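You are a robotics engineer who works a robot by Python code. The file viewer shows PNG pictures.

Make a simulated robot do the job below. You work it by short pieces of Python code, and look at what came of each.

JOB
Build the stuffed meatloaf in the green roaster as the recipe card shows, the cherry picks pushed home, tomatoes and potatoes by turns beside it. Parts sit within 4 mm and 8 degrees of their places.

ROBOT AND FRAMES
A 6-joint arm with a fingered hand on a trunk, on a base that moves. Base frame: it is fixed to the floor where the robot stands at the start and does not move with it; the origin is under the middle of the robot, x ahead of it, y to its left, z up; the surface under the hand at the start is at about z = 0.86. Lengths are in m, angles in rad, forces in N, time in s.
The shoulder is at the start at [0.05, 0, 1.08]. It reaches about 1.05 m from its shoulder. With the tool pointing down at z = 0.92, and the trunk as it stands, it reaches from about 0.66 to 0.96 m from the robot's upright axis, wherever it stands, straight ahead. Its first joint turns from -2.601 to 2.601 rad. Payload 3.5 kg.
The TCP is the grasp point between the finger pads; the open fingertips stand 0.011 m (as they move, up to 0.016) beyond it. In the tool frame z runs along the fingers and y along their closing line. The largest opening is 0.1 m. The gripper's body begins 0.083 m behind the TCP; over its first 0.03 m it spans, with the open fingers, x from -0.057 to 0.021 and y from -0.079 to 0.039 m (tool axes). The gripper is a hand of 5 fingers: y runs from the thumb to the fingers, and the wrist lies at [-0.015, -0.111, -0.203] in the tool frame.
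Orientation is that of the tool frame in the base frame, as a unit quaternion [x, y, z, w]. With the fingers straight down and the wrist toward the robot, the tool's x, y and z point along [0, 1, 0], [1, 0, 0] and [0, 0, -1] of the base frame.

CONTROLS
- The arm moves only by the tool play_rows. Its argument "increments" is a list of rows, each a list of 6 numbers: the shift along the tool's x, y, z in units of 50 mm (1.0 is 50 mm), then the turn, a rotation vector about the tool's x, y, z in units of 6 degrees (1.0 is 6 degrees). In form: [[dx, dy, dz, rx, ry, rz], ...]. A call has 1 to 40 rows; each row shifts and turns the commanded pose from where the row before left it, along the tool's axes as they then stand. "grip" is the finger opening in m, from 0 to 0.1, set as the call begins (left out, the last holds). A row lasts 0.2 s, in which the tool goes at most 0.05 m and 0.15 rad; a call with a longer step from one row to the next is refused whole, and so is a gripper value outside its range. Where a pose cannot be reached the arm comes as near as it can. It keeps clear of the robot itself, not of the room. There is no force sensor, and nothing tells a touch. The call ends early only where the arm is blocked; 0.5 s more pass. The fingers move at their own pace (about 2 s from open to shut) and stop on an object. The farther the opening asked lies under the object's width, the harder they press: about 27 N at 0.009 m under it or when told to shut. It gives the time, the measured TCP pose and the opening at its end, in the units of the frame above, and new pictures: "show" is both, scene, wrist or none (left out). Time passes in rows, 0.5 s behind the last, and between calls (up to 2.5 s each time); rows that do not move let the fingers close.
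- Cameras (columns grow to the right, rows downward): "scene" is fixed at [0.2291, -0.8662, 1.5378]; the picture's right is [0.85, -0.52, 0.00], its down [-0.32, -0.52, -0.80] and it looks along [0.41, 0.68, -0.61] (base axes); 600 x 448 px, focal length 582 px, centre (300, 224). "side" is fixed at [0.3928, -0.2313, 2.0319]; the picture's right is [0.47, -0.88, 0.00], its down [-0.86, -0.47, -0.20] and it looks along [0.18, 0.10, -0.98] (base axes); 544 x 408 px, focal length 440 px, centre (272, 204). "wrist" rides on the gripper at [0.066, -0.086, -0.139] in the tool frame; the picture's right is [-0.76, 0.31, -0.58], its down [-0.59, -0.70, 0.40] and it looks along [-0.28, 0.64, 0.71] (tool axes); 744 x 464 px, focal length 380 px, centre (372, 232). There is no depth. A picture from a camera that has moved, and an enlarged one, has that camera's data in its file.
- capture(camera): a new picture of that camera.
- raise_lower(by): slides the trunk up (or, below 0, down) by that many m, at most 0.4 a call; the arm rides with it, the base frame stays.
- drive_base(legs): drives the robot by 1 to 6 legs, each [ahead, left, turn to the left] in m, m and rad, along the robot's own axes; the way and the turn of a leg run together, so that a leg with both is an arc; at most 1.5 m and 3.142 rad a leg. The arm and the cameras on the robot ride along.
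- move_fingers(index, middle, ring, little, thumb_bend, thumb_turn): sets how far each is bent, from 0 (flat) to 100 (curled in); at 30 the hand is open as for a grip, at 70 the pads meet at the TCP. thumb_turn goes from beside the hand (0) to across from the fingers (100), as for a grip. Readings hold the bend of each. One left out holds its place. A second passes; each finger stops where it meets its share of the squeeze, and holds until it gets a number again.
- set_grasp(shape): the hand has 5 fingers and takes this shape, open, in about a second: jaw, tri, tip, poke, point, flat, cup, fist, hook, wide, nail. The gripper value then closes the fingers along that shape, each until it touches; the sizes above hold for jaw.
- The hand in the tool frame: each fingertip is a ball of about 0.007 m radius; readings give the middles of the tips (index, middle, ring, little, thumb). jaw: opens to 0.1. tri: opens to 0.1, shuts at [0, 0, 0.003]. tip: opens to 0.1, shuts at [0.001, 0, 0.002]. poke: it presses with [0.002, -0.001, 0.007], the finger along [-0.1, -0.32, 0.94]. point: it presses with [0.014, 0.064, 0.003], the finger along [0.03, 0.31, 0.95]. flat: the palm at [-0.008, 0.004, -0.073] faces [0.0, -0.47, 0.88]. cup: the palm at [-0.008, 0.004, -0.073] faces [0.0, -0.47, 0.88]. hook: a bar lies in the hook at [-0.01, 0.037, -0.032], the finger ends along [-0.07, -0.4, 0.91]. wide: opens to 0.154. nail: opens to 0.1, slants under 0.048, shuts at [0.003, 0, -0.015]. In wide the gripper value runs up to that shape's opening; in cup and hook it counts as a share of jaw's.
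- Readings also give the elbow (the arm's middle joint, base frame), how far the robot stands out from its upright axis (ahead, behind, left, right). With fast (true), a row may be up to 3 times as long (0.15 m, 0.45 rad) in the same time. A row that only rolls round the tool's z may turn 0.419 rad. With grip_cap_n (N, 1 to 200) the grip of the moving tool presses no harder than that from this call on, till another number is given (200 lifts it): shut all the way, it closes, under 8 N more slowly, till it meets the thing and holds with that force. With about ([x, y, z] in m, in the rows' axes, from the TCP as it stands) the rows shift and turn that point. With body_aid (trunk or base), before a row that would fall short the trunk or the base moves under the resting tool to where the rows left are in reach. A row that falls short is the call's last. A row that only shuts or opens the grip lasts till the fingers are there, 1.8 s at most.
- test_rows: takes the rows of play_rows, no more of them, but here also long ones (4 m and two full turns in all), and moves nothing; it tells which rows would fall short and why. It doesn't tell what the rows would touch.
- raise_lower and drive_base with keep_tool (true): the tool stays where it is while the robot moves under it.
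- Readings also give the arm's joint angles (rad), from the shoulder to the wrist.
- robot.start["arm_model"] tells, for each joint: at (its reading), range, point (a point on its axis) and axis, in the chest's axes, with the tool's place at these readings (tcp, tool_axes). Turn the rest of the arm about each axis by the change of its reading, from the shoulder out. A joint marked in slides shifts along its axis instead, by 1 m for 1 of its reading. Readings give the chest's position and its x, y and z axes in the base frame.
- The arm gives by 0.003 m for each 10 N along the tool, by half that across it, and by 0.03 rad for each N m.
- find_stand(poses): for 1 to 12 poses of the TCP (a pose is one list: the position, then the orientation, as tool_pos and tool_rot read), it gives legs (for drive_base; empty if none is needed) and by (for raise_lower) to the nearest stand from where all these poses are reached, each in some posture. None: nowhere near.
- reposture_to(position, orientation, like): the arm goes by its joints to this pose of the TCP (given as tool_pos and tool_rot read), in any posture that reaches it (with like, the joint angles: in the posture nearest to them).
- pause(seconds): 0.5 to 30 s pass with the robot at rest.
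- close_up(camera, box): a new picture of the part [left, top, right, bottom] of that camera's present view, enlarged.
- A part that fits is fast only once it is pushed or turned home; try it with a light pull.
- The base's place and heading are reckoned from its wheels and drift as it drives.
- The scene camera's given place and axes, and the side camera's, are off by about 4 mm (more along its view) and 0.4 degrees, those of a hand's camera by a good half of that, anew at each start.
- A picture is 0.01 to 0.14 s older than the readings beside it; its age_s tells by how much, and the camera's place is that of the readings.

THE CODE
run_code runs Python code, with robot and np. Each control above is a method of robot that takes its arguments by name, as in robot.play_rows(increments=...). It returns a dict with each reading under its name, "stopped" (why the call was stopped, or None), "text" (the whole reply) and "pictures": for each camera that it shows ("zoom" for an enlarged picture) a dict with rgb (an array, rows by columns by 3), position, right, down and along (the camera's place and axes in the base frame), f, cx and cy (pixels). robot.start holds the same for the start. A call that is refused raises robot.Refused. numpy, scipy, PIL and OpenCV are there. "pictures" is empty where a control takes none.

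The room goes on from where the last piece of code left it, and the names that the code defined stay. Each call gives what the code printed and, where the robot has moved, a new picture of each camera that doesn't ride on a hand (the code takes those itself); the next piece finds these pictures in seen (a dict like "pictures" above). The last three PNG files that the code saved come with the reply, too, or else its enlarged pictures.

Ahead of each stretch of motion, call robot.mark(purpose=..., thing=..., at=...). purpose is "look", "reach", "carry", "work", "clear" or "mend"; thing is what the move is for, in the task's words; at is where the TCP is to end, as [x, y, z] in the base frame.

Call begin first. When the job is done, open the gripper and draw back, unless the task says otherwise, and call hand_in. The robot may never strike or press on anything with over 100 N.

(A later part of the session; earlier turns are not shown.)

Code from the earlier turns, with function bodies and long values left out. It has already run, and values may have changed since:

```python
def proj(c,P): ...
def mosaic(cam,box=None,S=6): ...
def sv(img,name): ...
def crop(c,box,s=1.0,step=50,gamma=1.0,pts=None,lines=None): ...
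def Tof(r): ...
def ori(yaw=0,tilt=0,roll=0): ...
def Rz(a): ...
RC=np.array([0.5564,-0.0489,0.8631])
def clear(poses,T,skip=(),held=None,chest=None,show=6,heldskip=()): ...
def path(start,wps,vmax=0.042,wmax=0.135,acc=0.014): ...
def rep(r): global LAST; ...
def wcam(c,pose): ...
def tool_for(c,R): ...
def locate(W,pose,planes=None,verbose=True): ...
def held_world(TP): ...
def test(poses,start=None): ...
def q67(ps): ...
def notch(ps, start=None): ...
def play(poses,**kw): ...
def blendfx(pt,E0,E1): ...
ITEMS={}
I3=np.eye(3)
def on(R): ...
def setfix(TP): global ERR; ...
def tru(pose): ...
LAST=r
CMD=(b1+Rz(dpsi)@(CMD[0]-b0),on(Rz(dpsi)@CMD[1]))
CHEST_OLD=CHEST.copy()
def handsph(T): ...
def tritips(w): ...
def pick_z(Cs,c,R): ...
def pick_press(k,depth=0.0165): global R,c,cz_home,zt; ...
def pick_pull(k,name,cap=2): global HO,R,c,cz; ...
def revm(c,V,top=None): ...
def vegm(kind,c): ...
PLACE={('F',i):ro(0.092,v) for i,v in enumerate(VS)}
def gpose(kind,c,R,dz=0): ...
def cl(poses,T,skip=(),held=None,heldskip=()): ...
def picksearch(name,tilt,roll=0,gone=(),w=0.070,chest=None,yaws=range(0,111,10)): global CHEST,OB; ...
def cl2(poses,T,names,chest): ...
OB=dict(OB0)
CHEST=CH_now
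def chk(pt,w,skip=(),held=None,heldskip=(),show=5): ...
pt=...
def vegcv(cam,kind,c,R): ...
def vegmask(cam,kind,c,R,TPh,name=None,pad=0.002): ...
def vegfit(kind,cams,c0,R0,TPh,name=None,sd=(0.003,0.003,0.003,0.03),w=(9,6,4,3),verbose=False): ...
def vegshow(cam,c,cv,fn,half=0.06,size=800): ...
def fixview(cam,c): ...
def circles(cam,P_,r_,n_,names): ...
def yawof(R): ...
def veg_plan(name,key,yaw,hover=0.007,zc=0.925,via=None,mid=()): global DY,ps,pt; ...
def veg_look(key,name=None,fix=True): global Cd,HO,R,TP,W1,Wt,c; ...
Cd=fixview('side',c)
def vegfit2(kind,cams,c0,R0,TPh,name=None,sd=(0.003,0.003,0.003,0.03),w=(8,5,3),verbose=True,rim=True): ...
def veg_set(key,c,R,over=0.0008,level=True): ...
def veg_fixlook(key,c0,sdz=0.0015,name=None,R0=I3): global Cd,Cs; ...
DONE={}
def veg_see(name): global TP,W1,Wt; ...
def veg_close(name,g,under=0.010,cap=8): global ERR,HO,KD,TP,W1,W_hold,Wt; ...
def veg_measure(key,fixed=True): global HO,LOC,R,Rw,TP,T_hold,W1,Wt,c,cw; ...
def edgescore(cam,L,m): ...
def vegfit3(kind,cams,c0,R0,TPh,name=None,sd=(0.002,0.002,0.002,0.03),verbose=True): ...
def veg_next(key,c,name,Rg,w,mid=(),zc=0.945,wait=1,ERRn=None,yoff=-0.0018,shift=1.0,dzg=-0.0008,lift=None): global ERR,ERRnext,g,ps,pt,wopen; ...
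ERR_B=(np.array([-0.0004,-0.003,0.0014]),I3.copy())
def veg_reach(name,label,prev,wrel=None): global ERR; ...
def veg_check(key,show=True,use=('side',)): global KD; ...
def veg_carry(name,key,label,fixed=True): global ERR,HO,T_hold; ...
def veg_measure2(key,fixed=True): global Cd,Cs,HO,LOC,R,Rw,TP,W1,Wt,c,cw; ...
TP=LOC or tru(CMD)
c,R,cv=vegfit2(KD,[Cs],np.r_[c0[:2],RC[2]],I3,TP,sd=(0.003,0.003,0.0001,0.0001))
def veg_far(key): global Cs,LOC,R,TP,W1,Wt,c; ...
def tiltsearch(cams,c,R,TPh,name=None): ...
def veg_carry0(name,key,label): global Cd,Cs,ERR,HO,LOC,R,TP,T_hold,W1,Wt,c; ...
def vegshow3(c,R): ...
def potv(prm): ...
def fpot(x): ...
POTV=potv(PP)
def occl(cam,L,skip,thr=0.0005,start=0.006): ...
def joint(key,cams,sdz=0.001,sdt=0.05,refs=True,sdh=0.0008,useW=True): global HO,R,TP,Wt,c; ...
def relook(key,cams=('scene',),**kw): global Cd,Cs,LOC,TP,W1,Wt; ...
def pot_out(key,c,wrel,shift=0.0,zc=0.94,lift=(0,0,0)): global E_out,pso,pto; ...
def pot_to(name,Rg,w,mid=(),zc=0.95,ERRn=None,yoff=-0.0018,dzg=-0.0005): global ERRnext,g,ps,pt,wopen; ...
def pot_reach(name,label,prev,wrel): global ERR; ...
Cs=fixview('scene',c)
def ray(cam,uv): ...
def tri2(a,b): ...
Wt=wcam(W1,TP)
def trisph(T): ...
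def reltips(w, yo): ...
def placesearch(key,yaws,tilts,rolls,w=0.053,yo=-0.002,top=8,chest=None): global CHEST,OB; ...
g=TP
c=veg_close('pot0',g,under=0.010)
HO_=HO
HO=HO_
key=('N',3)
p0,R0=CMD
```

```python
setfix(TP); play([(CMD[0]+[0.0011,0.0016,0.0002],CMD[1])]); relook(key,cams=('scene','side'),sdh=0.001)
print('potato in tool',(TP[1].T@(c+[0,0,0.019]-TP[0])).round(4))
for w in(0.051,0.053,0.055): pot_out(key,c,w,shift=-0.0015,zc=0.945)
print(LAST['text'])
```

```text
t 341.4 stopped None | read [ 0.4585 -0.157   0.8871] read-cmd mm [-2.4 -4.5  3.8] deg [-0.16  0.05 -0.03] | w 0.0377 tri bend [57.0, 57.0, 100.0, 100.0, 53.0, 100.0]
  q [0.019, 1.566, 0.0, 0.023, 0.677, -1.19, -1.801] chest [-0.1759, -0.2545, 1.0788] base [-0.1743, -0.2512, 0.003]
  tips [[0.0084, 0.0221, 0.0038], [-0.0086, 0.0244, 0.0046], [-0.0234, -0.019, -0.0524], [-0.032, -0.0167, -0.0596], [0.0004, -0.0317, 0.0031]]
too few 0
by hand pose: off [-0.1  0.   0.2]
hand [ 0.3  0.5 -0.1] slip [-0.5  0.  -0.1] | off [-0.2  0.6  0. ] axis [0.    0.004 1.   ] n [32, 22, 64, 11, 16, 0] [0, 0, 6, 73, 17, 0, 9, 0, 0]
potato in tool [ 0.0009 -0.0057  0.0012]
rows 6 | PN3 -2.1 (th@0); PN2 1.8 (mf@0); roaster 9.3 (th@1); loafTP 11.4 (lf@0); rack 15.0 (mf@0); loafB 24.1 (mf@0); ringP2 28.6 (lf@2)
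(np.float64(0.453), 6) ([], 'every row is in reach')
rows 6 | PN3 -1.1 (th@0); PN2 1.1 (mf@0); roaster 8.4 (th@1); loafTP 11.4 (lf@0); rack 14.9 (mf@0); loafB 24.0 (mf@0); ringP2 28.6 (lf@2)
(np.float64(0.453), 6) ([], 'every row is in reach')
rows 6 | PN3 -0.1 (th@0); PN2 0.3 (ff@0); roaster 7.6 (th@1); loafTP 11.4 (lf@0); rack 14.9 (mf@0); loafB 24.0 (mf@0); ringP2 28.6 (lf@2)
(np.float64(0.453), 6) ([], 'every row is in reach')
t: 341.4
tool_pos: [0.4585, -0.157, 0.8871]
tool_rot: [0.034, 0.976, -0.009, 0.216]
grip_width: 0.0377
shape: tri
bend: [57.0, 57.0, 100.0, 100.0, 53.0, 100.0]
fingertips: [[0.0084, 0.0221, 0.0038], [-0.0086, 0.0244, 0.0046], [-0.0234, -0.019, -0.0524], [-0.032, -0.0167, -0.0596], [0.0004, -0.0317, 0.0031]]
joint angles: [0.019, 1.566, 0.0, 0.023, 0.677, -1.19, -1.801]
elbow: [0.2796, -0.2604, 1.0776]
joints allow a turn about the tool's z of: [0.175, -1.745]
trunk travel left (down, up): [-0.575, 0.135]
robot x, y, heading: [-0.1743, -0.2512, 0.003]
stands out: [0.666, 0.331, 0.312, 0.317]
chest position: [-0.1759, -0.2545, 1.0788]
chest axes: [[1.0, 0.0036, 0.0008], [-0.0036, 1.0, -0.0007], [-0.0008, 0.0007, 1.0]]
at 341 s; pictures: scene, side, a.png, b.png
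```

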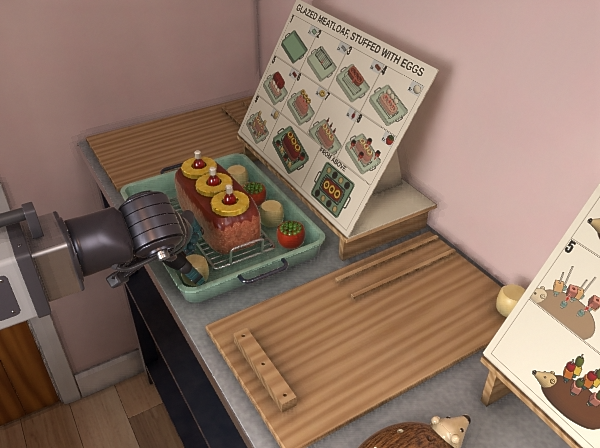

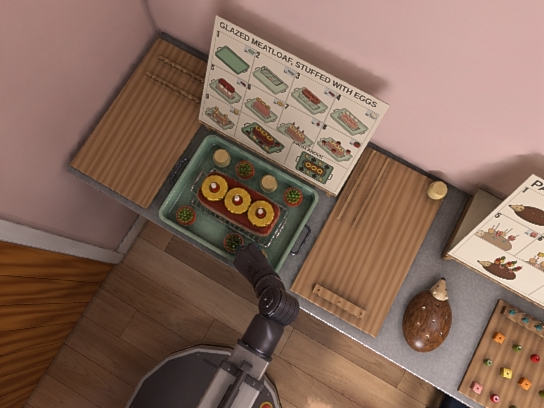

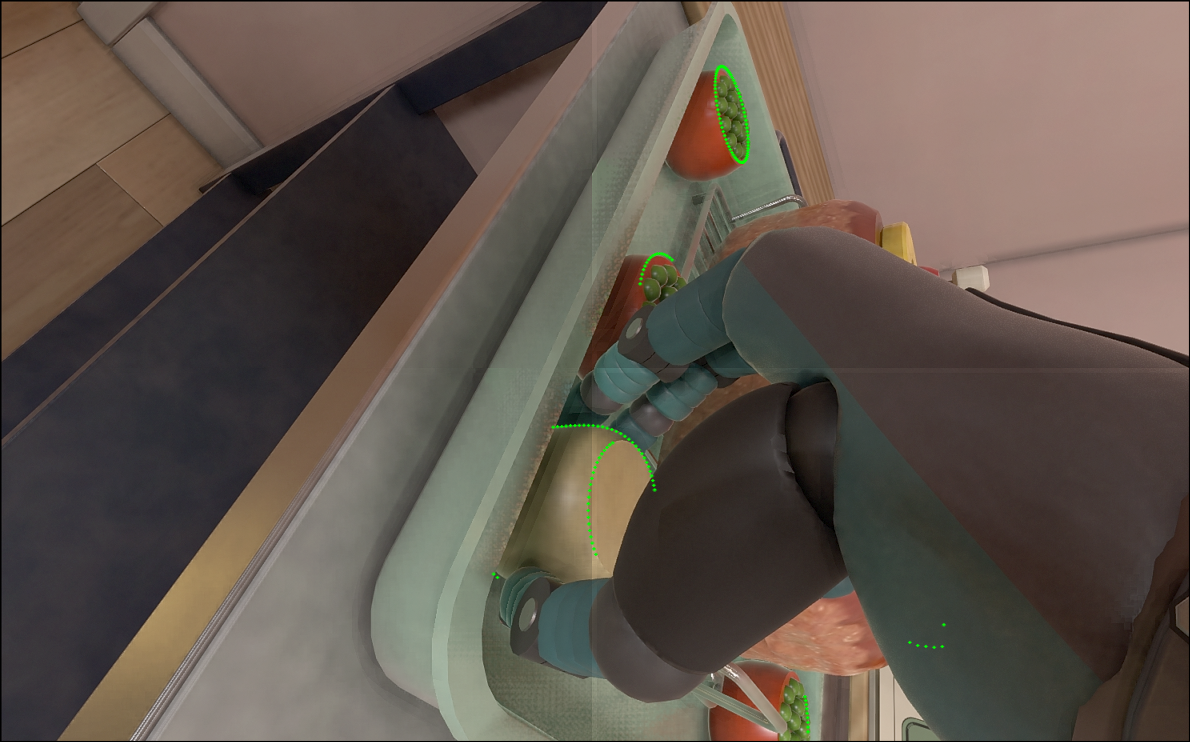

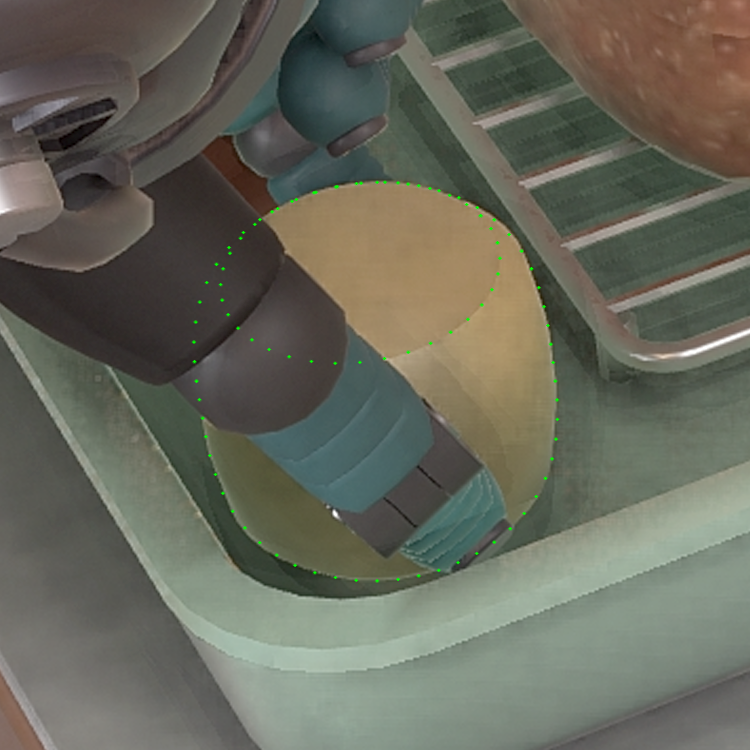

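```python
OB['PN3']=vegm('pot',np.r_[c[:2],RC[2]])
placesearch(('N',1),range(-110,-59,5),(3,6,9,12),(3,0,-3),w=0.050,yo=-0.002,top=10,chest=CHEST_OLD+[-0.005,0,0])
for tl in(6,9): picksearch('pot3',tl,w=0.062,chest=CHEST_OLD+[-0.005,0,0],yaws=range(-90,-49,10))
```

```text
('N', 1) (-70, 3, 0) d 0.535 [-1.73  1.86] notch 0.265 | PN0 2.8 (th@0); PN2 2.8 (mf@0); roaster 5.7 (th@0); rack 7.8 (ff@0); loafTP 8.8 (ff@0)
('N', 1) (-70, 6, 0) d 0.524 [-1.7   1.89] notch 0.303 | PN2 2.2 (mf@0); PN0 3.4 (th@0); roaster 4.8 (th@0); rack 8.1 (ff@0); loafTP 11.0 (ff@0)
('N', 1) (-110, 3, 3) d 0.596 [-2.04  2.45] notch -0.037 | PN0 2.0 (th@0); PN2 3.8 (ff@0); roaster 5.1 (mf@0); rack 15.6 (th@0); loafB 18.1 (th@0)
('N', 1) (-70, 6, -3) d 0.529 [-1.72  1.91] notch 0.284 | PN0 1.9 (th@0); PN2 3.5 (mf@0); roaster 4.4 (th@0); rack 9.2 (ff@0); loafTP 12.1 (ff@0)
('N', 1) (-70, 9, 0) d 0.514 [-1.66  1.93] notch 0.342 | PN2 1.7 (mf@0); roaster 3.9 (th@0); PN0 4.1 (th@0); rack 8.4 (ff@0); loafTP 13.2 (ff@0)
('N', 1) (-70, 3, 3) d 0.531 [-1.72  1.84] notch 0.282 | PN2 1.6 (mf@0); PN0 4.4 (th@0); roaster 6.4 (th@0); rack 6.9 (ff@0); loafTP 7.9 (ff@0)
('N', 1) (-75, 6, 0) d 0.534 [-1.75  1.96] notch 0.252 | PN0 1.6 (th@0); PN2 1.7 (mf@0); roaster 8.0 (th@0); rack 10.3 (ff@0); loafTP 14.5 (ff@0)
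('N', 1) (-70, 9, -3) d 0.519 [-1.68  1.95] notch 0.32 | PN0 2.4 (th@0); PN2 3.0 (mf@0); roaster 3.6 (th@0); rack 9.6 (ff@0); loafTP 14.4 (ff@0)
('N', 1) (-65, 3, 3) d 0.522 [-1.67  1.77] notch 0.33 | PN2 3.0 (mf@0); roaster 3.6 (th@0); loafTP 4.5 (ff@0); rack 4.7 (ff@0); PN0 6.5 (th@0)
('N', 1) (-90, 12, 3) d 0.540 [-1.8   2.24] notch 0.202 | PN0 1.4 (th@0); PN2 2.5 (mf@0); roaster 5.9 (rf@0); rack 17.6 (ff@0); loafB 27.5 (ff@0)
('N', 1) (-70, 3, 0) d 0.535 [-1.73  1.86] notch 0.265 | PN0 2.8 (th@0); PN2 2.8 (mf@0); roaster 5.7 (th@0); rack 7.8 (ff@0); loafTP 8.8 (ff@0)
('N', 1) (-70, 6, 0) d 0.524 [-1.7   1.89] notch 0.303 | PN2 2.2 (mf@0); PN0 3.4 (th@0); roaster 4.8 (th@0); rack 8.1 (ff@0); loafTP 11.0 (ff@0)
pot3 -70 6 0 d 0.802 notch 0.805 | wall 2.8 (cam@0); card2 18.6 (mf@0); card 78.6 (wrist@0)
pot3 -60 6 0 d 0.790 notch 0.898 | wall 6.7 (ff@0); card2 20.3 (mf@0); card 94.5 (wrist@0)
pot3 -50 6 0 d 0.782 notch 0.975 | wall 1.0 (ff@0); card2 19.2 (lf@0); card 101.0 (cam@3)
pot3 -70 9 0 d 0.793 notch 0.849 | wall 10.5 (cam@0); card2 17.9 (mf@0); card 83.4 (wrist@0)
pot3 -60 9 0 d 0.783 notch 0.939 | wall 8.7 (ff@0); card2 19.2 (mf@0); rails 100.6 (th@0)
pot3 -50 9 0 d 0.776 notch 1.011 | wall 2.8 (ff@0); card2 17.2 (lf@0); card 104.9 (cam@3)
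at 341 s; pictures: none, as the robot has not moved
```

```python
TPs=TP; TP=(TP[0]+TP[1]@[0,-0.0018,0],TP[1]); p0,R0=TP; p1=p0+R0[:,1]*-0.0025
DONE[key]=c
Rm=ori(5,-3,0); pm=np.array([0.585,-0.385,0.975])
pto=[(p0,R0),(p0+R0[:,1]*-0.0008,R0),(p1,R0)]+path((p1,R0),[(np.array([p1[0],p1[1],0.955]),R0,0.025,0.028),(np.array([0.475,-0.25,0.97]),ori(68,-22,0),0.06),(pm,Rm,0)],acc=0.012)
chk(pto[2:],0.051,skip=('boardR','counter'),show=7)
E_out=(TP[0]-CMD[0],on(TP[1]@CMD[1].T)); pso=blendfx(pto,E_out,ERR_B); print(notch(pso),test(pso))
print(clear([(pm+[d,0,0],Rm) for d in(0,0.04,0.08,0.115)],tritips(0.051),chest=CHEST_OLD))
for p,R_ in pto: print(p.round(3),round(yawof(R_)),end=' ')
```

```text
rows 18 | PN3 1.7 (th@0); PN2 5.5 (mf@0); roaster 5.9 (th@0); loafTP 11.9 (lf@0); rack 15.5 (mf@0); loafB 24.3 (mf@0); ringP2 29.8 (lf@2)
(np.float64(0.295), 10) ([], 'every row is in reach')
boardR 92.3 (mf@0); rails 93.2 (ff@3); card 94.8 (ff@3); counter 104.1 (mf@0); block 106.2 (th@0); card2 134.4 (lf@3)
[ 0.462 -0.153  0.884] 86 [ 0.462 -0.154  0.884] 86 [ 0.462 -0.156  0.884] 86 [ 0.462 -0.156  0.891] 86 [ 0.462 -0.156  0.91 ] 86 [ 0.462 -0.156  0.934] 86 [ 0.464 -0.165  0.953] 84 [ 0.466 -0.185  0.96 ] 80 [ 0.47  -0.213  0.964] 75 [ 0.478 -0.243  0.968] 68 [ 0.489 -0.267  0.971] 60 [ 0.502 -0.283  0.971] 53 [ 0.515 -0.299  0.972] 45 [ 0.528 -0.315  0.972] 38 [ 0.541 -0.331  0.973] 30 [ 0.554 -0.347  0.974] 23 [ 0.567 -0.363  0.974] 15 [ 0.577 -0.375  0.975] 10 [ 0.583 -0.382  0.975] 6 [ 0.585 -0.385  0.975] 5
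at 341 s; pictures: scene, side
```

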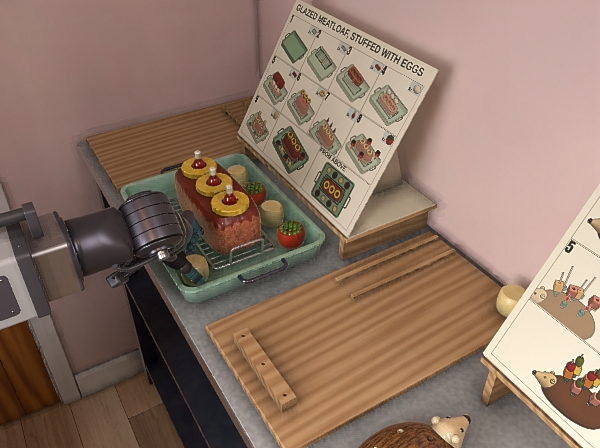

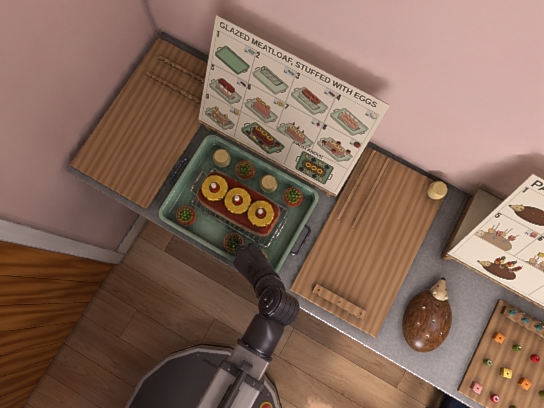

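```python
robot.mark(purpose='clear',thing='third potato: let go and draw back',at=[float(v) for v in pm])
play(pso,grip=0.051); ERR=ERR_B
b0=np.array(LAST['robot x, y, heading']); r0=Tof(LAST)
robot.mark(purpose='reach',thing='fourth potato, by the back wall',at=[0.8465,-0.4932,0.893])
r=robot.drive_base(legs=[[0.113,0,0]]); print(r['text'])
b1=np.array(r['robot x, y, heading']); Rb=Rz(b1[2]-b0[2])
CMD=(np.r_[b1[:2],0]+Rb@(CMD[0]-np.r_[b0[:2],0]),on(Rb@CMD[1])); rep(r); CHEST=np.r_[b1[:2],0]+Rb@(CHEST-np.r_[b0[:2],0]); print(CHEST)
TP=tru(CMD); veg_check(('N',2),False); veg_check(('N',3))
```

```text
t 346.7 stopped None | read [ 0.5841 -0.3862  0.9761] read-cmd mm [-1.3 -4.2  2.5] deg [ 0.08 -0.03  0.03] | w 0.0506 tri bend [50.0, 49.0, 94.0, 96.0, 49.0, 100.0]
  q [0.244, 1.731, 0.0, 0.143, 0.173, -1.105, -0.372] chest [-0.1756, -0.2549, 1.0788] base [-0.1743, -0.2512, 0.003]
  tips [[0.0082, 0.034, 0.0038], [-0.0085, 0.033, 0.0046], [-0.0227, -0.0171, -0.0406], [-0.0332, -0.0161, -0.0477], [0.0001, -0.034, 0.0032]]
t: 348.0
tool_pos: [0.6962, -0.3878, 0.9769]
tool_rot: [0.678, 0.735, -0.017, 0.02]
grip_width: 0.0506
shape: tri
bend: [50.0, 49.0, 94.0, 96.0, 49.0, 100.0]
fingertips: [[0.0082, 0.034, 0.0038], [-0.0085, 0.033, 0.0046], [-0.0227, -0.0171, -0.0406], [-0.0332, -0.0161, -0.0477], [0.0001, -0.034, 0.0032]]
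joint angles: [0.244, 1.731, 0.0, 0.143, 0.173, -1.105, -0.374]
elbow: [0.4903, -0.3798, 1.164]
trunk travel left (down, up): [-0.575, 0.135]
robot x, y, heading: [-0.0621, -0.2513, 0.003]
stands out: [0.82, 0.334, 0.311, 0.318]
chest position: [-0.0619, -0.2537, 1.0795]
chest axes: [[1.0, 0.0009, 0.0012], [-0.0009, 1.0, -0.0003], [-0.0012, 0.0003, 1.0]]
t 348.0 stopped None | read [ 0.6962 -0.3878  0.9769] read-cmd mm [-1.4 -5.7  3.3] deg [ 0.01 -0.12 -0.38] | w 0.0506 tri bend [50.0, 49.0, 94.0, 96.0, 49.0, 100.0]
  q [0.244, 1.731, 0.0, 0.143, 0.173, -1.105, -0.374] chest [-0.0619, -0.2537, 1.0795] base [-0.0621, -0.2513, 0.003]
  tips [[0.0082, 0.034, 0.0038], [-0.0085, 0.033, 0.0046], [-0.0227, -0.0171, -0.0406], [-0.0332, -0.0161, -0.0477], [0.0001, -0.034, 0.0032]]
[-0.0609 -0.2508  1.0808]
('N', 2) tom off place mm [-0.2  0.5  0. ] [148]
('N', 3) pot off place mm [-0.2  0.4  0. ] [148]
at 348 s; pictures: scene, side, b.png, c.png
```

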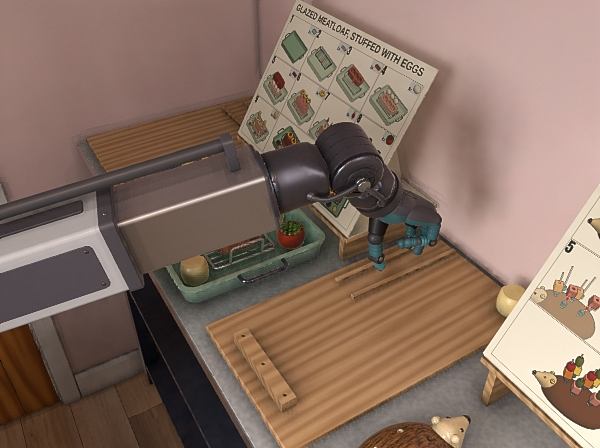

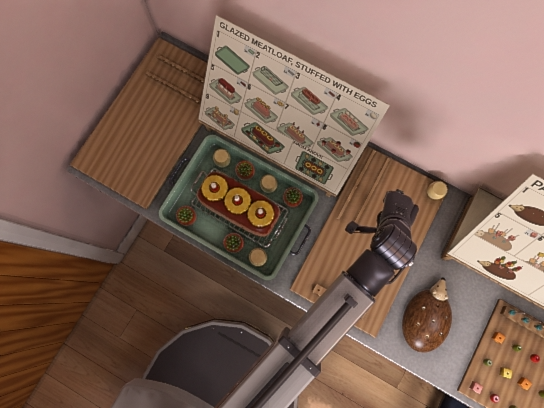

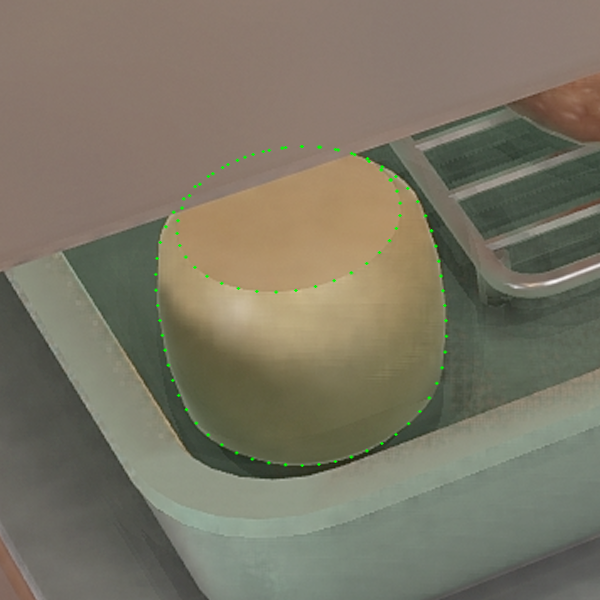

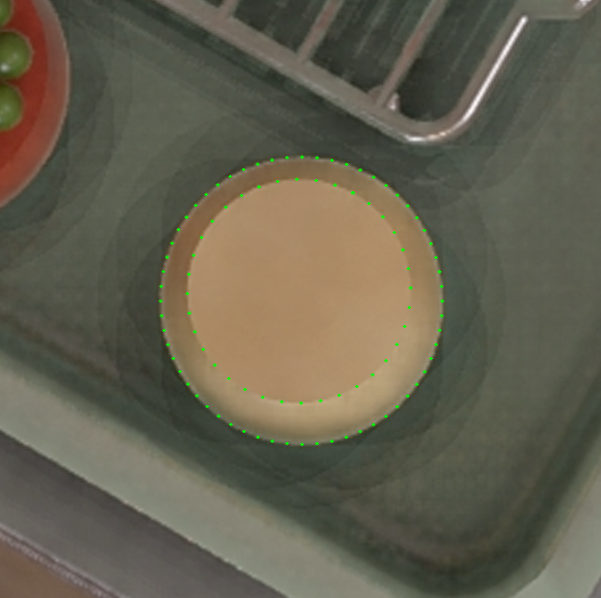

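```python
W1=mosaic('wrist',S=2); TP=locate(W1,tru(CMD)) or tru(CMD); Wt=wcam(W1,TP); c3=ITEMS['pot3'][1]; KD='pot'
c,R,cv=vegfit2('pot',[Wt],c3,I3,TP,'pot3',sd=(0.005,0.005,0.0001,0.0001),w=(16,10,5,3)); print('potato seen - known mm',((c-c3)*1000).round(1))
wl=np.array([[0.903+0.0217*y,y,0.8594] for y in np.arange(-0.6,-0.25,0.01)])
sv(crop(Wt,[0,0,1488,928],0.85,step=0,gamma=0.7,pts=np.r_[cv[0],wl]),'a.png')
Cs=fixview('scene',c3); Cd=fixview('side',c3); vegshow(Cd,c3,np.r_[np.concatenate(vegcv(Cd,'pot',c3,I3))[::2],wl],'c.png',half=0.09,size=700)
Cs=fixview('scene',TP[0]-[0,0,0.0]); T=np.array(LAST['fingertips']); C_,r_,n_=handsph(T); P_=TP[0]+C_@TP[1].T
sv(crop(Cs,[0,0,576,432],2,step=0,gamma=0.7,lines=circles(Cs,TP[0]+T@TP[1].T,[0.007]*5,'aaaaa','a')),'b.png')
```

```text
too few 2
fit [ 0.0004  0.0008  0.      0.     -0.    ] n 19 med 0.23
potato seen - known mm [0.4 0.8 0. ]
at 348 s; pictures: a.png, c.png, b.png
```

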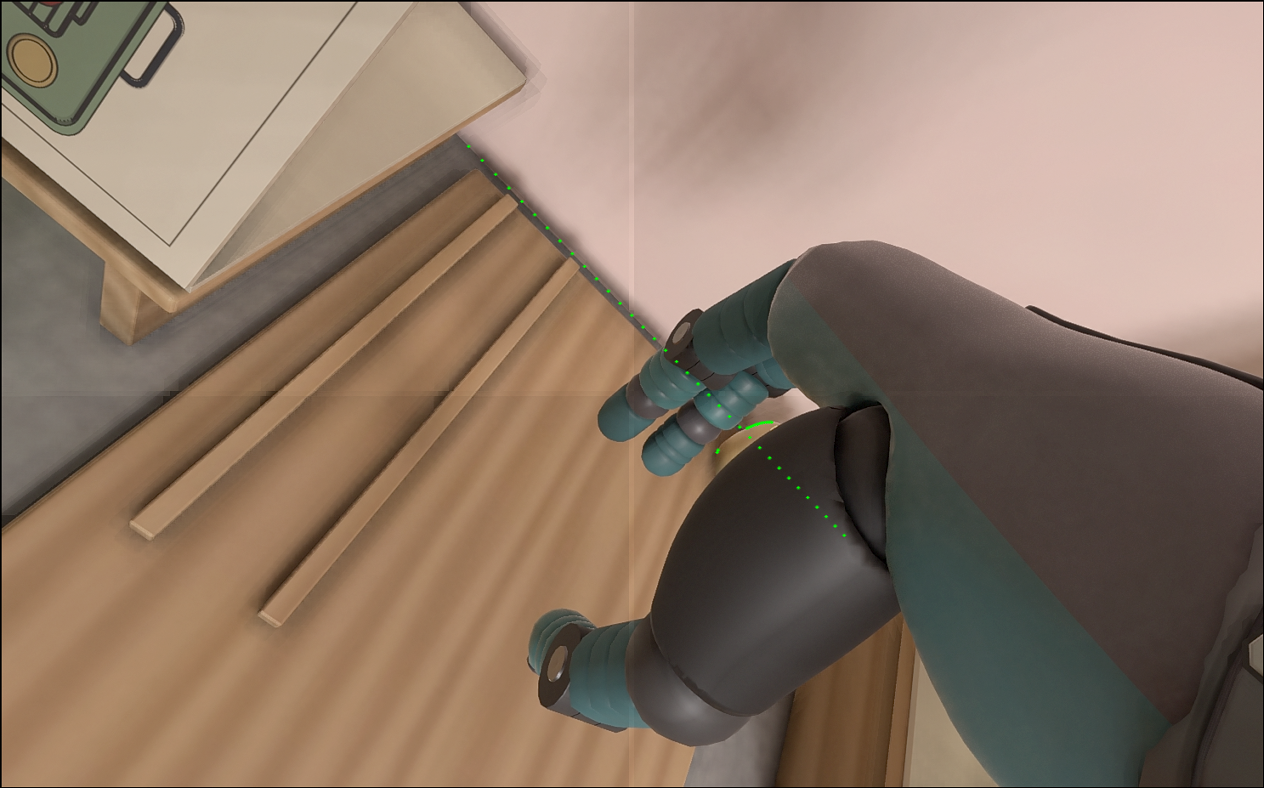

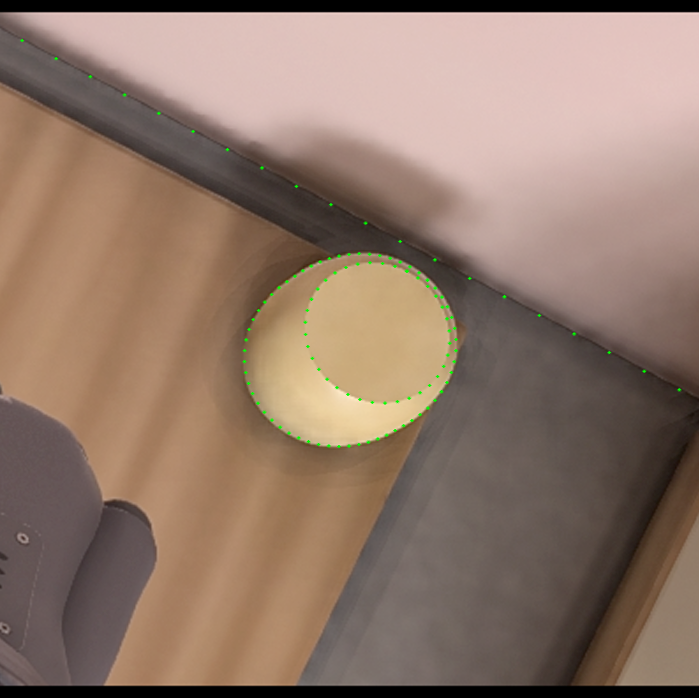

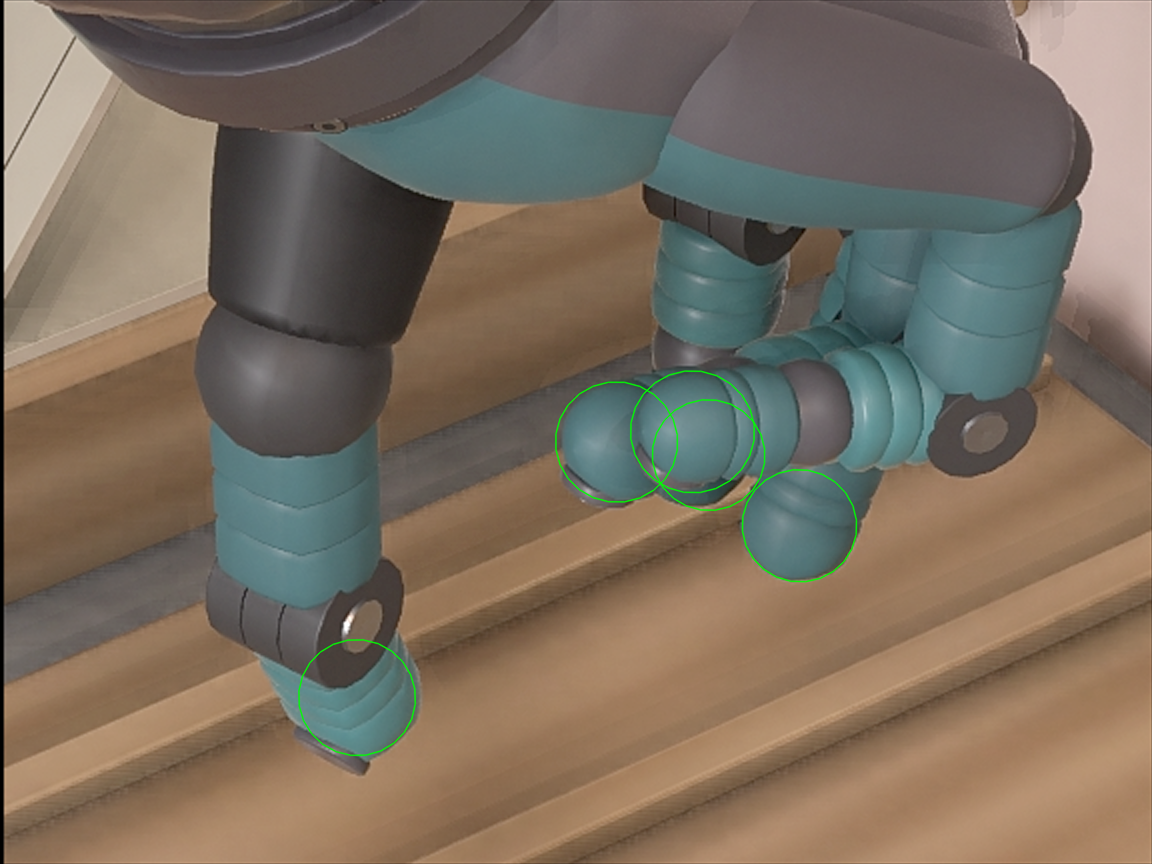

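```python
Rg=ori(-66,8,0); g=gpose('pot',c3,Rg,-0.0003); g=(g[0]-Rg[:,1]*-0.001,Rg)
pt=path(tru(CMD),[(np.array([0.80,-0.475,0.968]),ori(-58,8,0),0.04),(np.array([g[0][0]-0.002,g[0][1],0.952]),Rg,0.022,0.035),(g[0],Rg,0,0.018)],acc=0.011)
chk(pt,0.063,skip=('boardR','counter'),show=6); ERR_Q=(np.array([-0.0004,-0.0025,0.001]),I3.copy()); ps=blendfx(pt,ERR,ERR_Q); print(notch(ps),test(ps)); print(q67(ps)[:,3].round(2))
for p,R_ in pt: print(p.round(3),round(yawof(R_)),end=' ')
```

```text
rows 16 | pot3 8.0 (th@29); wall 11.5 (ff@29); card2 17.4 (mf@27); card 74.4 (cam@14); rails 95.1 (ff@0); block 120.8 (arm@29)
(np.float64(0.818), 11) ([], 'every row is in reach')
[0.14 0.15 0.15 0.16 0.17 0.19 0.2  0.22 0.23 0.25 0.28 0.3  0.31 0.31 0.31 0.31]
[ 0.699 -0.387  0.975] 4 [ 0.704 -0.391  0.975] 1 [ 0.713 -0.399  0.974] -5 [ 0.724 -0.409  0.973] -12 [ 0.737 -0.42   0.972] -19 [ 0.749 -0.431  0.971] -27 [ 0.762 -0.442  0.971] -35 [ 0.774 -0.453  0.97 ] -42 [ 0.786 -0.463  0.969] -50 [ 0.8   -0.473  0.967] -56 [ 0.82  -0.483  0.961] -61 [ 0.837 -0.491  0.952] -65 [ 0.845 -0.494  0.934] -66 [ 0.846 -0.494  0.916] -66 [ 0.846 -0.494  0.9  ] -66 [ 0.846 -0.494  0.893] -66
at 348 s; pictures: scene, side
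```

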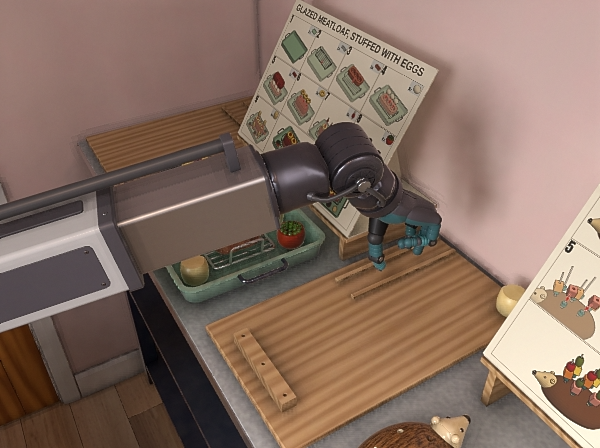

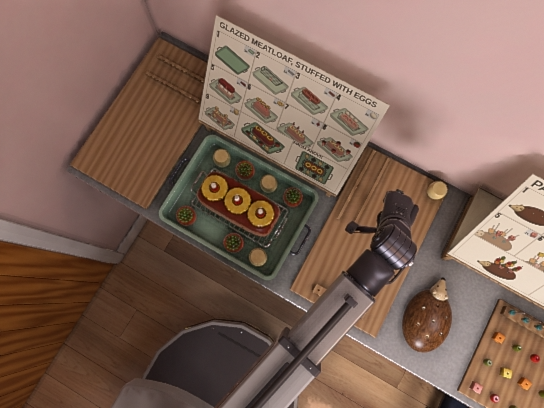

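```python
play(ps,grip=0.063); ERR=ERR_Q; c=veg_see('pot3')
Cs=fixview('scene',c3); T=np.array(LAST['fingertips']); u=proj(Cs,(c3+[0,0,0.03])[None])[0]
sv(crop(Cs,[0,0,576,432],1.8,step=0,gamma=0.7,lines=circles(Cs,TP[0]+T@TP[1].T,[0.007]*5,'aaaaa','a')),'b.png')
```

```text
t 351.5 stopped None | read [ 0.8468 -0.4977  0.8929] read-cmd mm [-0.1 -5.9  0.5] deg [ 0.28  0.09 -0.03] | w 0.0622 tri bend [45.0, 45.0, 94.0, 96.0, 45.0, 99.0]
  q [0.206, 1.587, 0.0, 0.309, -0.483, -1.131, 1.103] chest [-0.0591, -0.2531, 1.0793] base [-0.0621, -0.2513, 0.003]
  tips [[0.0081, 0.0382, 0.0041], [-0.0093, 0.0377, 0.0032], [-0.0227, -0.0171, -0.0406], [-0.0332, -0.0161, -0.0477], [-0.0001, -0.039, 0.0027]]
too few 0
fit [-0.0018  0.0009  0.0015  0.0017  0.0013] n 100 med 0.3
item shift mm [-1.8  0.9  1.5] | widest level in tool [-0.001  -0.0026  0.0016]
at 352 s; pictures: scene, side, a.png, b.png
```

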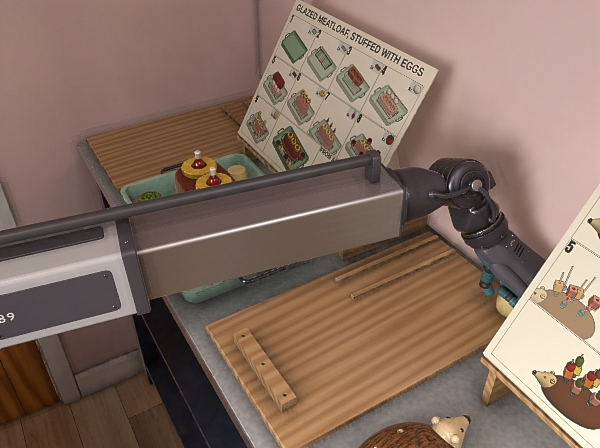

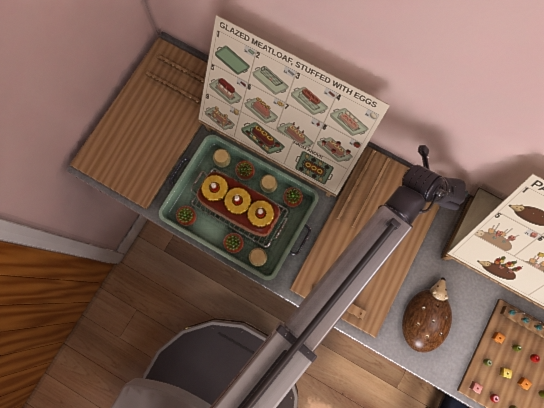

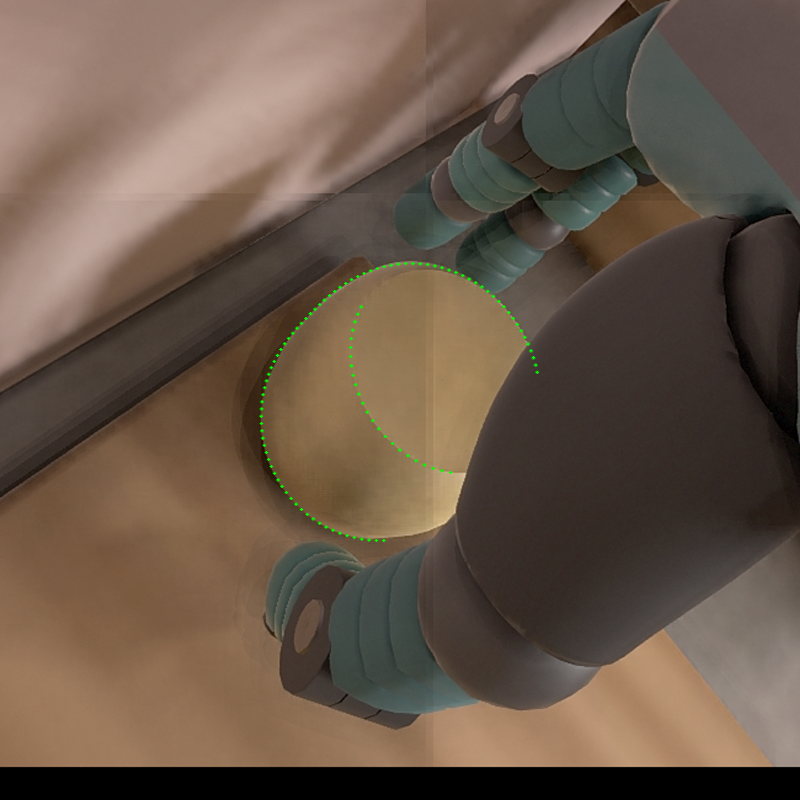

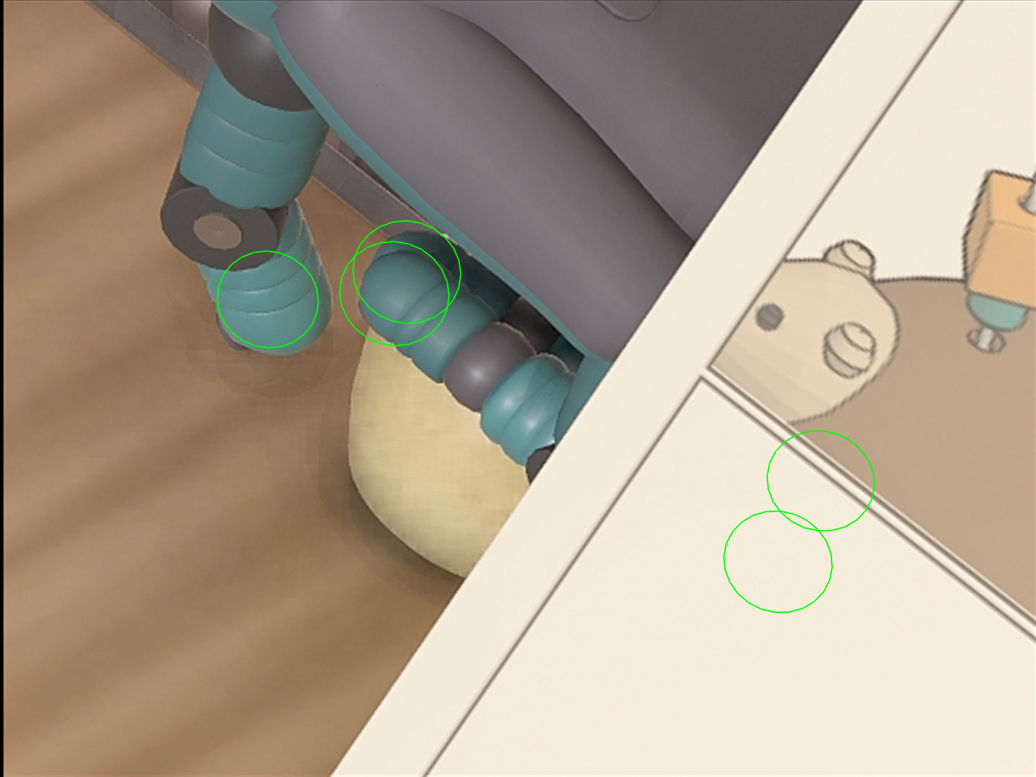

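```python
TP=(TP[0]-(c-c3),TP[1]); setfix(TP); print(ERR[0])
a=(CMD[0]+TP[1]@[-0.0004,-0.001,-0.0022],CMD[1]); play([a]*3,grip=0.037,grip_cap_n=8)
W1=mosaic('wrist',S=2); TP=tru(CMD); Wt=wcam(W1,TP); W_hold=W1
c,R,cv=vegfit2('pot',[Wt],c3,I3,TP,'pot3',sd=(0.003,0.003,0.001,0.005),w=(10,6,4,3)); HO=(TP[1].T@(c-TP[0]),on(TP[1].T@R)); T_hold=T=np.array(LAST['fingertips']); HO_=HO
print('shift mm',((c-c3)*1000).round(1),'axis',R[:,2].round(3),'| widest level in tool',(TP[1].T@(c+[0,0,0.019]-TP[0])).round(4),'tips mid',((T[0]+T[1])/4+T[4]/2).round(4)); vegshow(Wt,c,cv[0],'a.png')
ERR_R=(np.array([0.001,-0.001,0.002]),I3.copy())
HO=(HO_[0]+[0,-0.0005,0],HO_[1])
veg_plan('pot3',('N',1),-70,zc=0.94,hover=0.022,mid=[((0.60,-0.40,0.945),0.3,0.1),((0.455,-0.24,0.945),1.0,0.08)]); HO=HO_
for p,R_ in pt: print((p+R_@HO[0]).round(3),end=' ')
print(q67(ps)[:,3].round(3))
```

```text
[ 0.00143893 -0.00342427 -0.00045281]
t 352.6 stopped None | read [ 0.8455 -0.4968  0.8964] read-cmd mm [-0.3 -5.6  1.9] deg [ 0.28  0.09 -0.03] | w 0.0438 tri bend [55.0, 55.0, 95.0, 97.0, 51.0, 100.0]
  q [0.206, 1.592, 0.0, 0.309, -0.482, -1.134, 1.1] chest [-0.0591, -0.2532, 1.0793] base [-0.0621, -0.2513, 0.003]
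  tips [[0.0075, 0.0261, 0.0034], [-0.0095, 0.0265, 0.0026], [-0.0235, -0.017, -0.0429], [-0.0332, -0.0164, -0.0512], [-0.0003, -0.0304, 0.0019]]
fit [ 0.0006  0.     -0.0003  0.0075  0.0005] n 97 med 0.25
shift mm [ 0.6  0.  -0.3] axis [ 0.001 -0.007  1.   ] | widest level in tool [-0.0001 -0.0014  0.0042] tips mid [-0.0006 -0.002   0.0024]
rows 25 | H:roaster 11.8 (held@47); wall 12.6 (ff@0); PN2 13.3 (mf@47); loafTP 16.2 (ff@47); H:rack 16.5 (held@47); PN0 17.9 (th@47); loafB 18.2 (ff@47); roaster 18.4 (th@47)
(np.float64(0.228), 20) ([13, 14, 15, 16, 17], 'would fall short: row 13, 14, 15, 16, 17 (row 13: joint 3 at its end (1 is at the shoulder); short by 0.018 m and 0.0 rad; another posture of the arm reaches the last pose; with body_aid the robot looks for a place from which the rows are in reach)')
[ 0.847 -0.493  0.877] [ 0.847 -0.493  0.894] [ 0.846 -0.493  0.919] [ 0.834 -0.488  0.937] [ 0.812 -0.48   0.941] [ 0.782 -0.469  0.941] [ 0.744 -0.455  0.942] [ 0.705 -0.44   0.943] [ 0.667 -0.424  0.944] [ 0.63  -0.405  0.944] [ 0.595 -0.383  0.945] [ 0.563 -0.356  0.945] [ 0.534 -0.327  0.945] [ 0.506 -0.296  0.945] [ 0.482 -0.262  0.945] [ 0.466 -0.224  0.944] [ 0.459 -0.183  0.944] [ 0.46  -0.142  0.943] [ 0.461 -0.1    0.942] [ 0.463 -0.063  0.941] [ 0.464 -0.036  0.94 ] [ 0.465 -0.015  0.93 ] [ 0.465 -0.01   0.908] [ 0.465 -0.01   0.891] [ 0.465 -0.01   0.885] [ 0.307  0.308  0.309  0.298  0.275  0.244  0.204  0.164  0.125  0.087  0.051  0.018 -0.01  -0.035 -0.052 -0.058 -0.051 -0.034 -0.013  0.009  0.025
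  0.037  0.038  0.037  0.036]
at 353 s; pictures: scene, side, a.png
```

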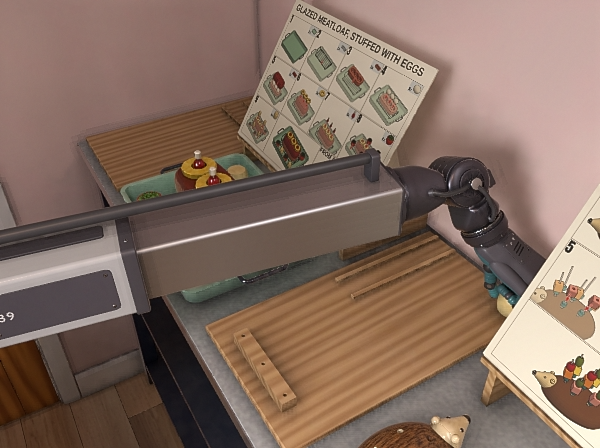

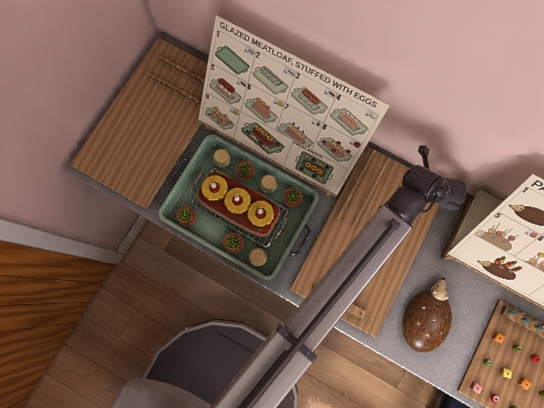

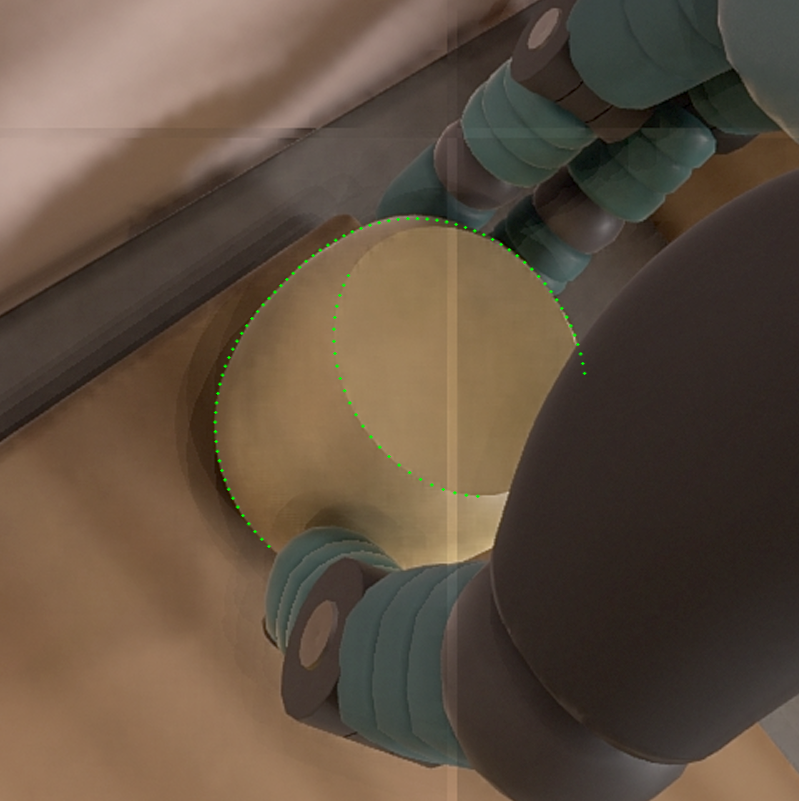

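```python
r=robot.capture(camera='wrist'); print(r.get('fingertips'),r.get('grip_width'),r.get('bend'))
def veg_plan2(name,key,yaw,mid,hover,z0=0.935):
    global pt,ps,DY
    c,R=held_world(TP); DY=yaw-yawof(TP[1]); Rv=lambda s:Rz(np.radians(DY*s))@R; tgt=PLACE[key]; T_=lambda p,s:tool_for(p,Rv(s))
    W=[(*T_([c[0]-0.003,c[1],z0],0.0),0.035,0.028)]+[(*T_(p,s),b) for p,s,b in mid]+[(*T_(tgt+[0,0,hover],1),0,0.024)]
    pt=path(TP,W,acc=0.011); held=HO[0]+POTV[::7]@HO[1].T
    chk(pt,0.042,skip=(name,'boardR','counter'),held=held,show=9)
    E0=(TP[0]-CMD[0],on(TP[1]@CMD[1].T)); ps=blendfx(pt,E0,ERR_R); print(notch(ps),test(ps)); print(q67(ps)[:,3].round(3))
tg=PLACE[('N',1)]
HO=(HO_[0]+[0,-0.0007,0],HO_[1])
veg_plan2('pot3',('N',1),-70,[((0.565,-0.23,1.028),0.7,0.1),((tg[0],tg[1]-0.005,1.022),1.0,0.06)],0.022); HO=HO_
for p,R_ in pt: print((p+R_@HO[0]).round(3),end=' ')
```

```text
None None None
rows 25 | H:roaster 11.8 (held@47); PN2 13.2 (mf@47); wall 13.3 (ff@0); loafTP 16.2 (ff@47); H:rack 16.5 (held@47); PN0 18.0 (th@47); loafB 18.2 (ff@47); roaster 18.5 (th@47); H:loafB 20.0 (held@46)
(np.float64(0.132), 18) ([], 'every row is in reach')
[0.307 0.307 0.304 0.29  0.268 0.239 0.208 0.179 0.151 0.125 0.101 0.079 0.062 0.05  0.043 0.042 0.044 0.048 0.05  0.047 0.043 0.04  0.037 0.036
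 0.036]
[ 0.847 -0.493  0.877] [ 0.846 -0.493  0.895] [ 0.842 -0.491  0.92 ] [ 0.828 -0.478  0.939] [ 0.808 -0.459  0.947] [ 0.78  -0.433  0.956] [ 0.751 -0.405  0.966] [ 0.721 -0.378  0.976] [ 0.692 -0.35   0.986] [ 0.662 -0.322  0.996] [ 0.633 -0.294  1.005] [ 0.604 -0.265  1.014] [ 0.578 -0.233  1.02 ] [ 0.555 -0.199  1.024] [ 0.534 -0.162  1.026] [ 0.516 -0.125  1.025] [ 0.499 -0.087  1.024] [ 0.484 -0.055  1.022] [ 0.472 -0.028  1.007] [ 0.466 -0.016  0.981] [ 0.465 -0.013  0.956] [ 0.465 -0.012  0.933] [ 0.465 -0.011  0.909] [ 0.465 -0.011  0.892] [ 0.465 -0.011  0.885]
at 353 s; pictures: scene, side
```

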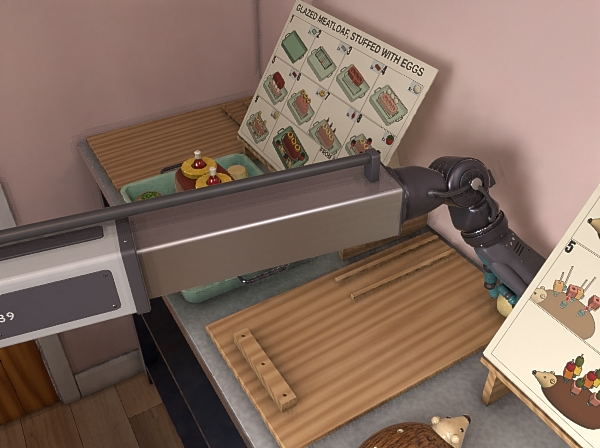

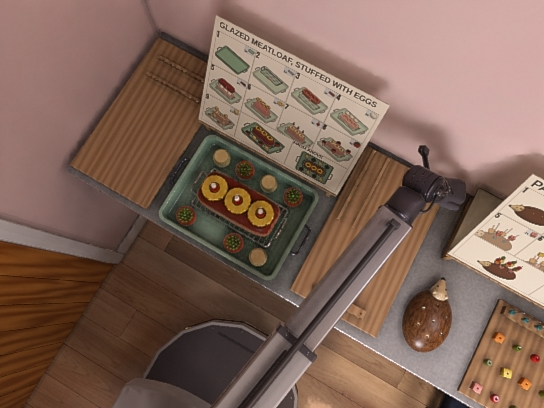

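```python
key=('N',1); veg_carry0('pot3',key,'fourth potato: between the tomatoes of the near row'); SAVE=(TP,HO); joint(key,[Cs,Cd],sdh=0.001,sdz=0.002)
vegshow(Cd,c,np.concatenate(vegcv(Cd,KD,c,R))[::2],'c.png',half=0.07,size=600)
```

```text
t 358.8 stopped None | read [ 0.4641 -0.0162  0.9088] read-cmd mm [-0.4 -5.2  2.5] deg [-0.11 -0.17  0.2 ] | w 0.036 tri bend [56.0, 56.0, 100.0, 100.0, 54.0, 100.0]
  q [-0.686, 1.625, 0.0, 0.035, -0.658, -1.707, 1.887] chest [-0.0622, -0.2533, 1.0794] base [-0.0621, -0.2513, 0.003]
  tips [[0.0083, 0.0244, 0.004], [-0.0092, 0.0245, 0.0041], [-0.023, -0.0194, -0.0545], [-0.0313, -0.018, -0.0604], [0.0013, -0.0298, 0.0034]]
tips moved -0.6249999999999997
too few 0
by hand pose: off [ 0.  -0.1 22. ] [ 0.    -0.008  1.   ]
hand [ 0.9 -0.2  0.1] slip [-0.3  0.7 -0.6] | off [ 0.3  0.8 21.5] axis [ 0.018 -0.023  1.   ] n [71, 24, 16, 0, 0, 0] [71, 50, 30, 40, 3, 17, 0, 0, 3, 0]
at 359 s; pictures: scene, side, a.png, b.png, c.png
```

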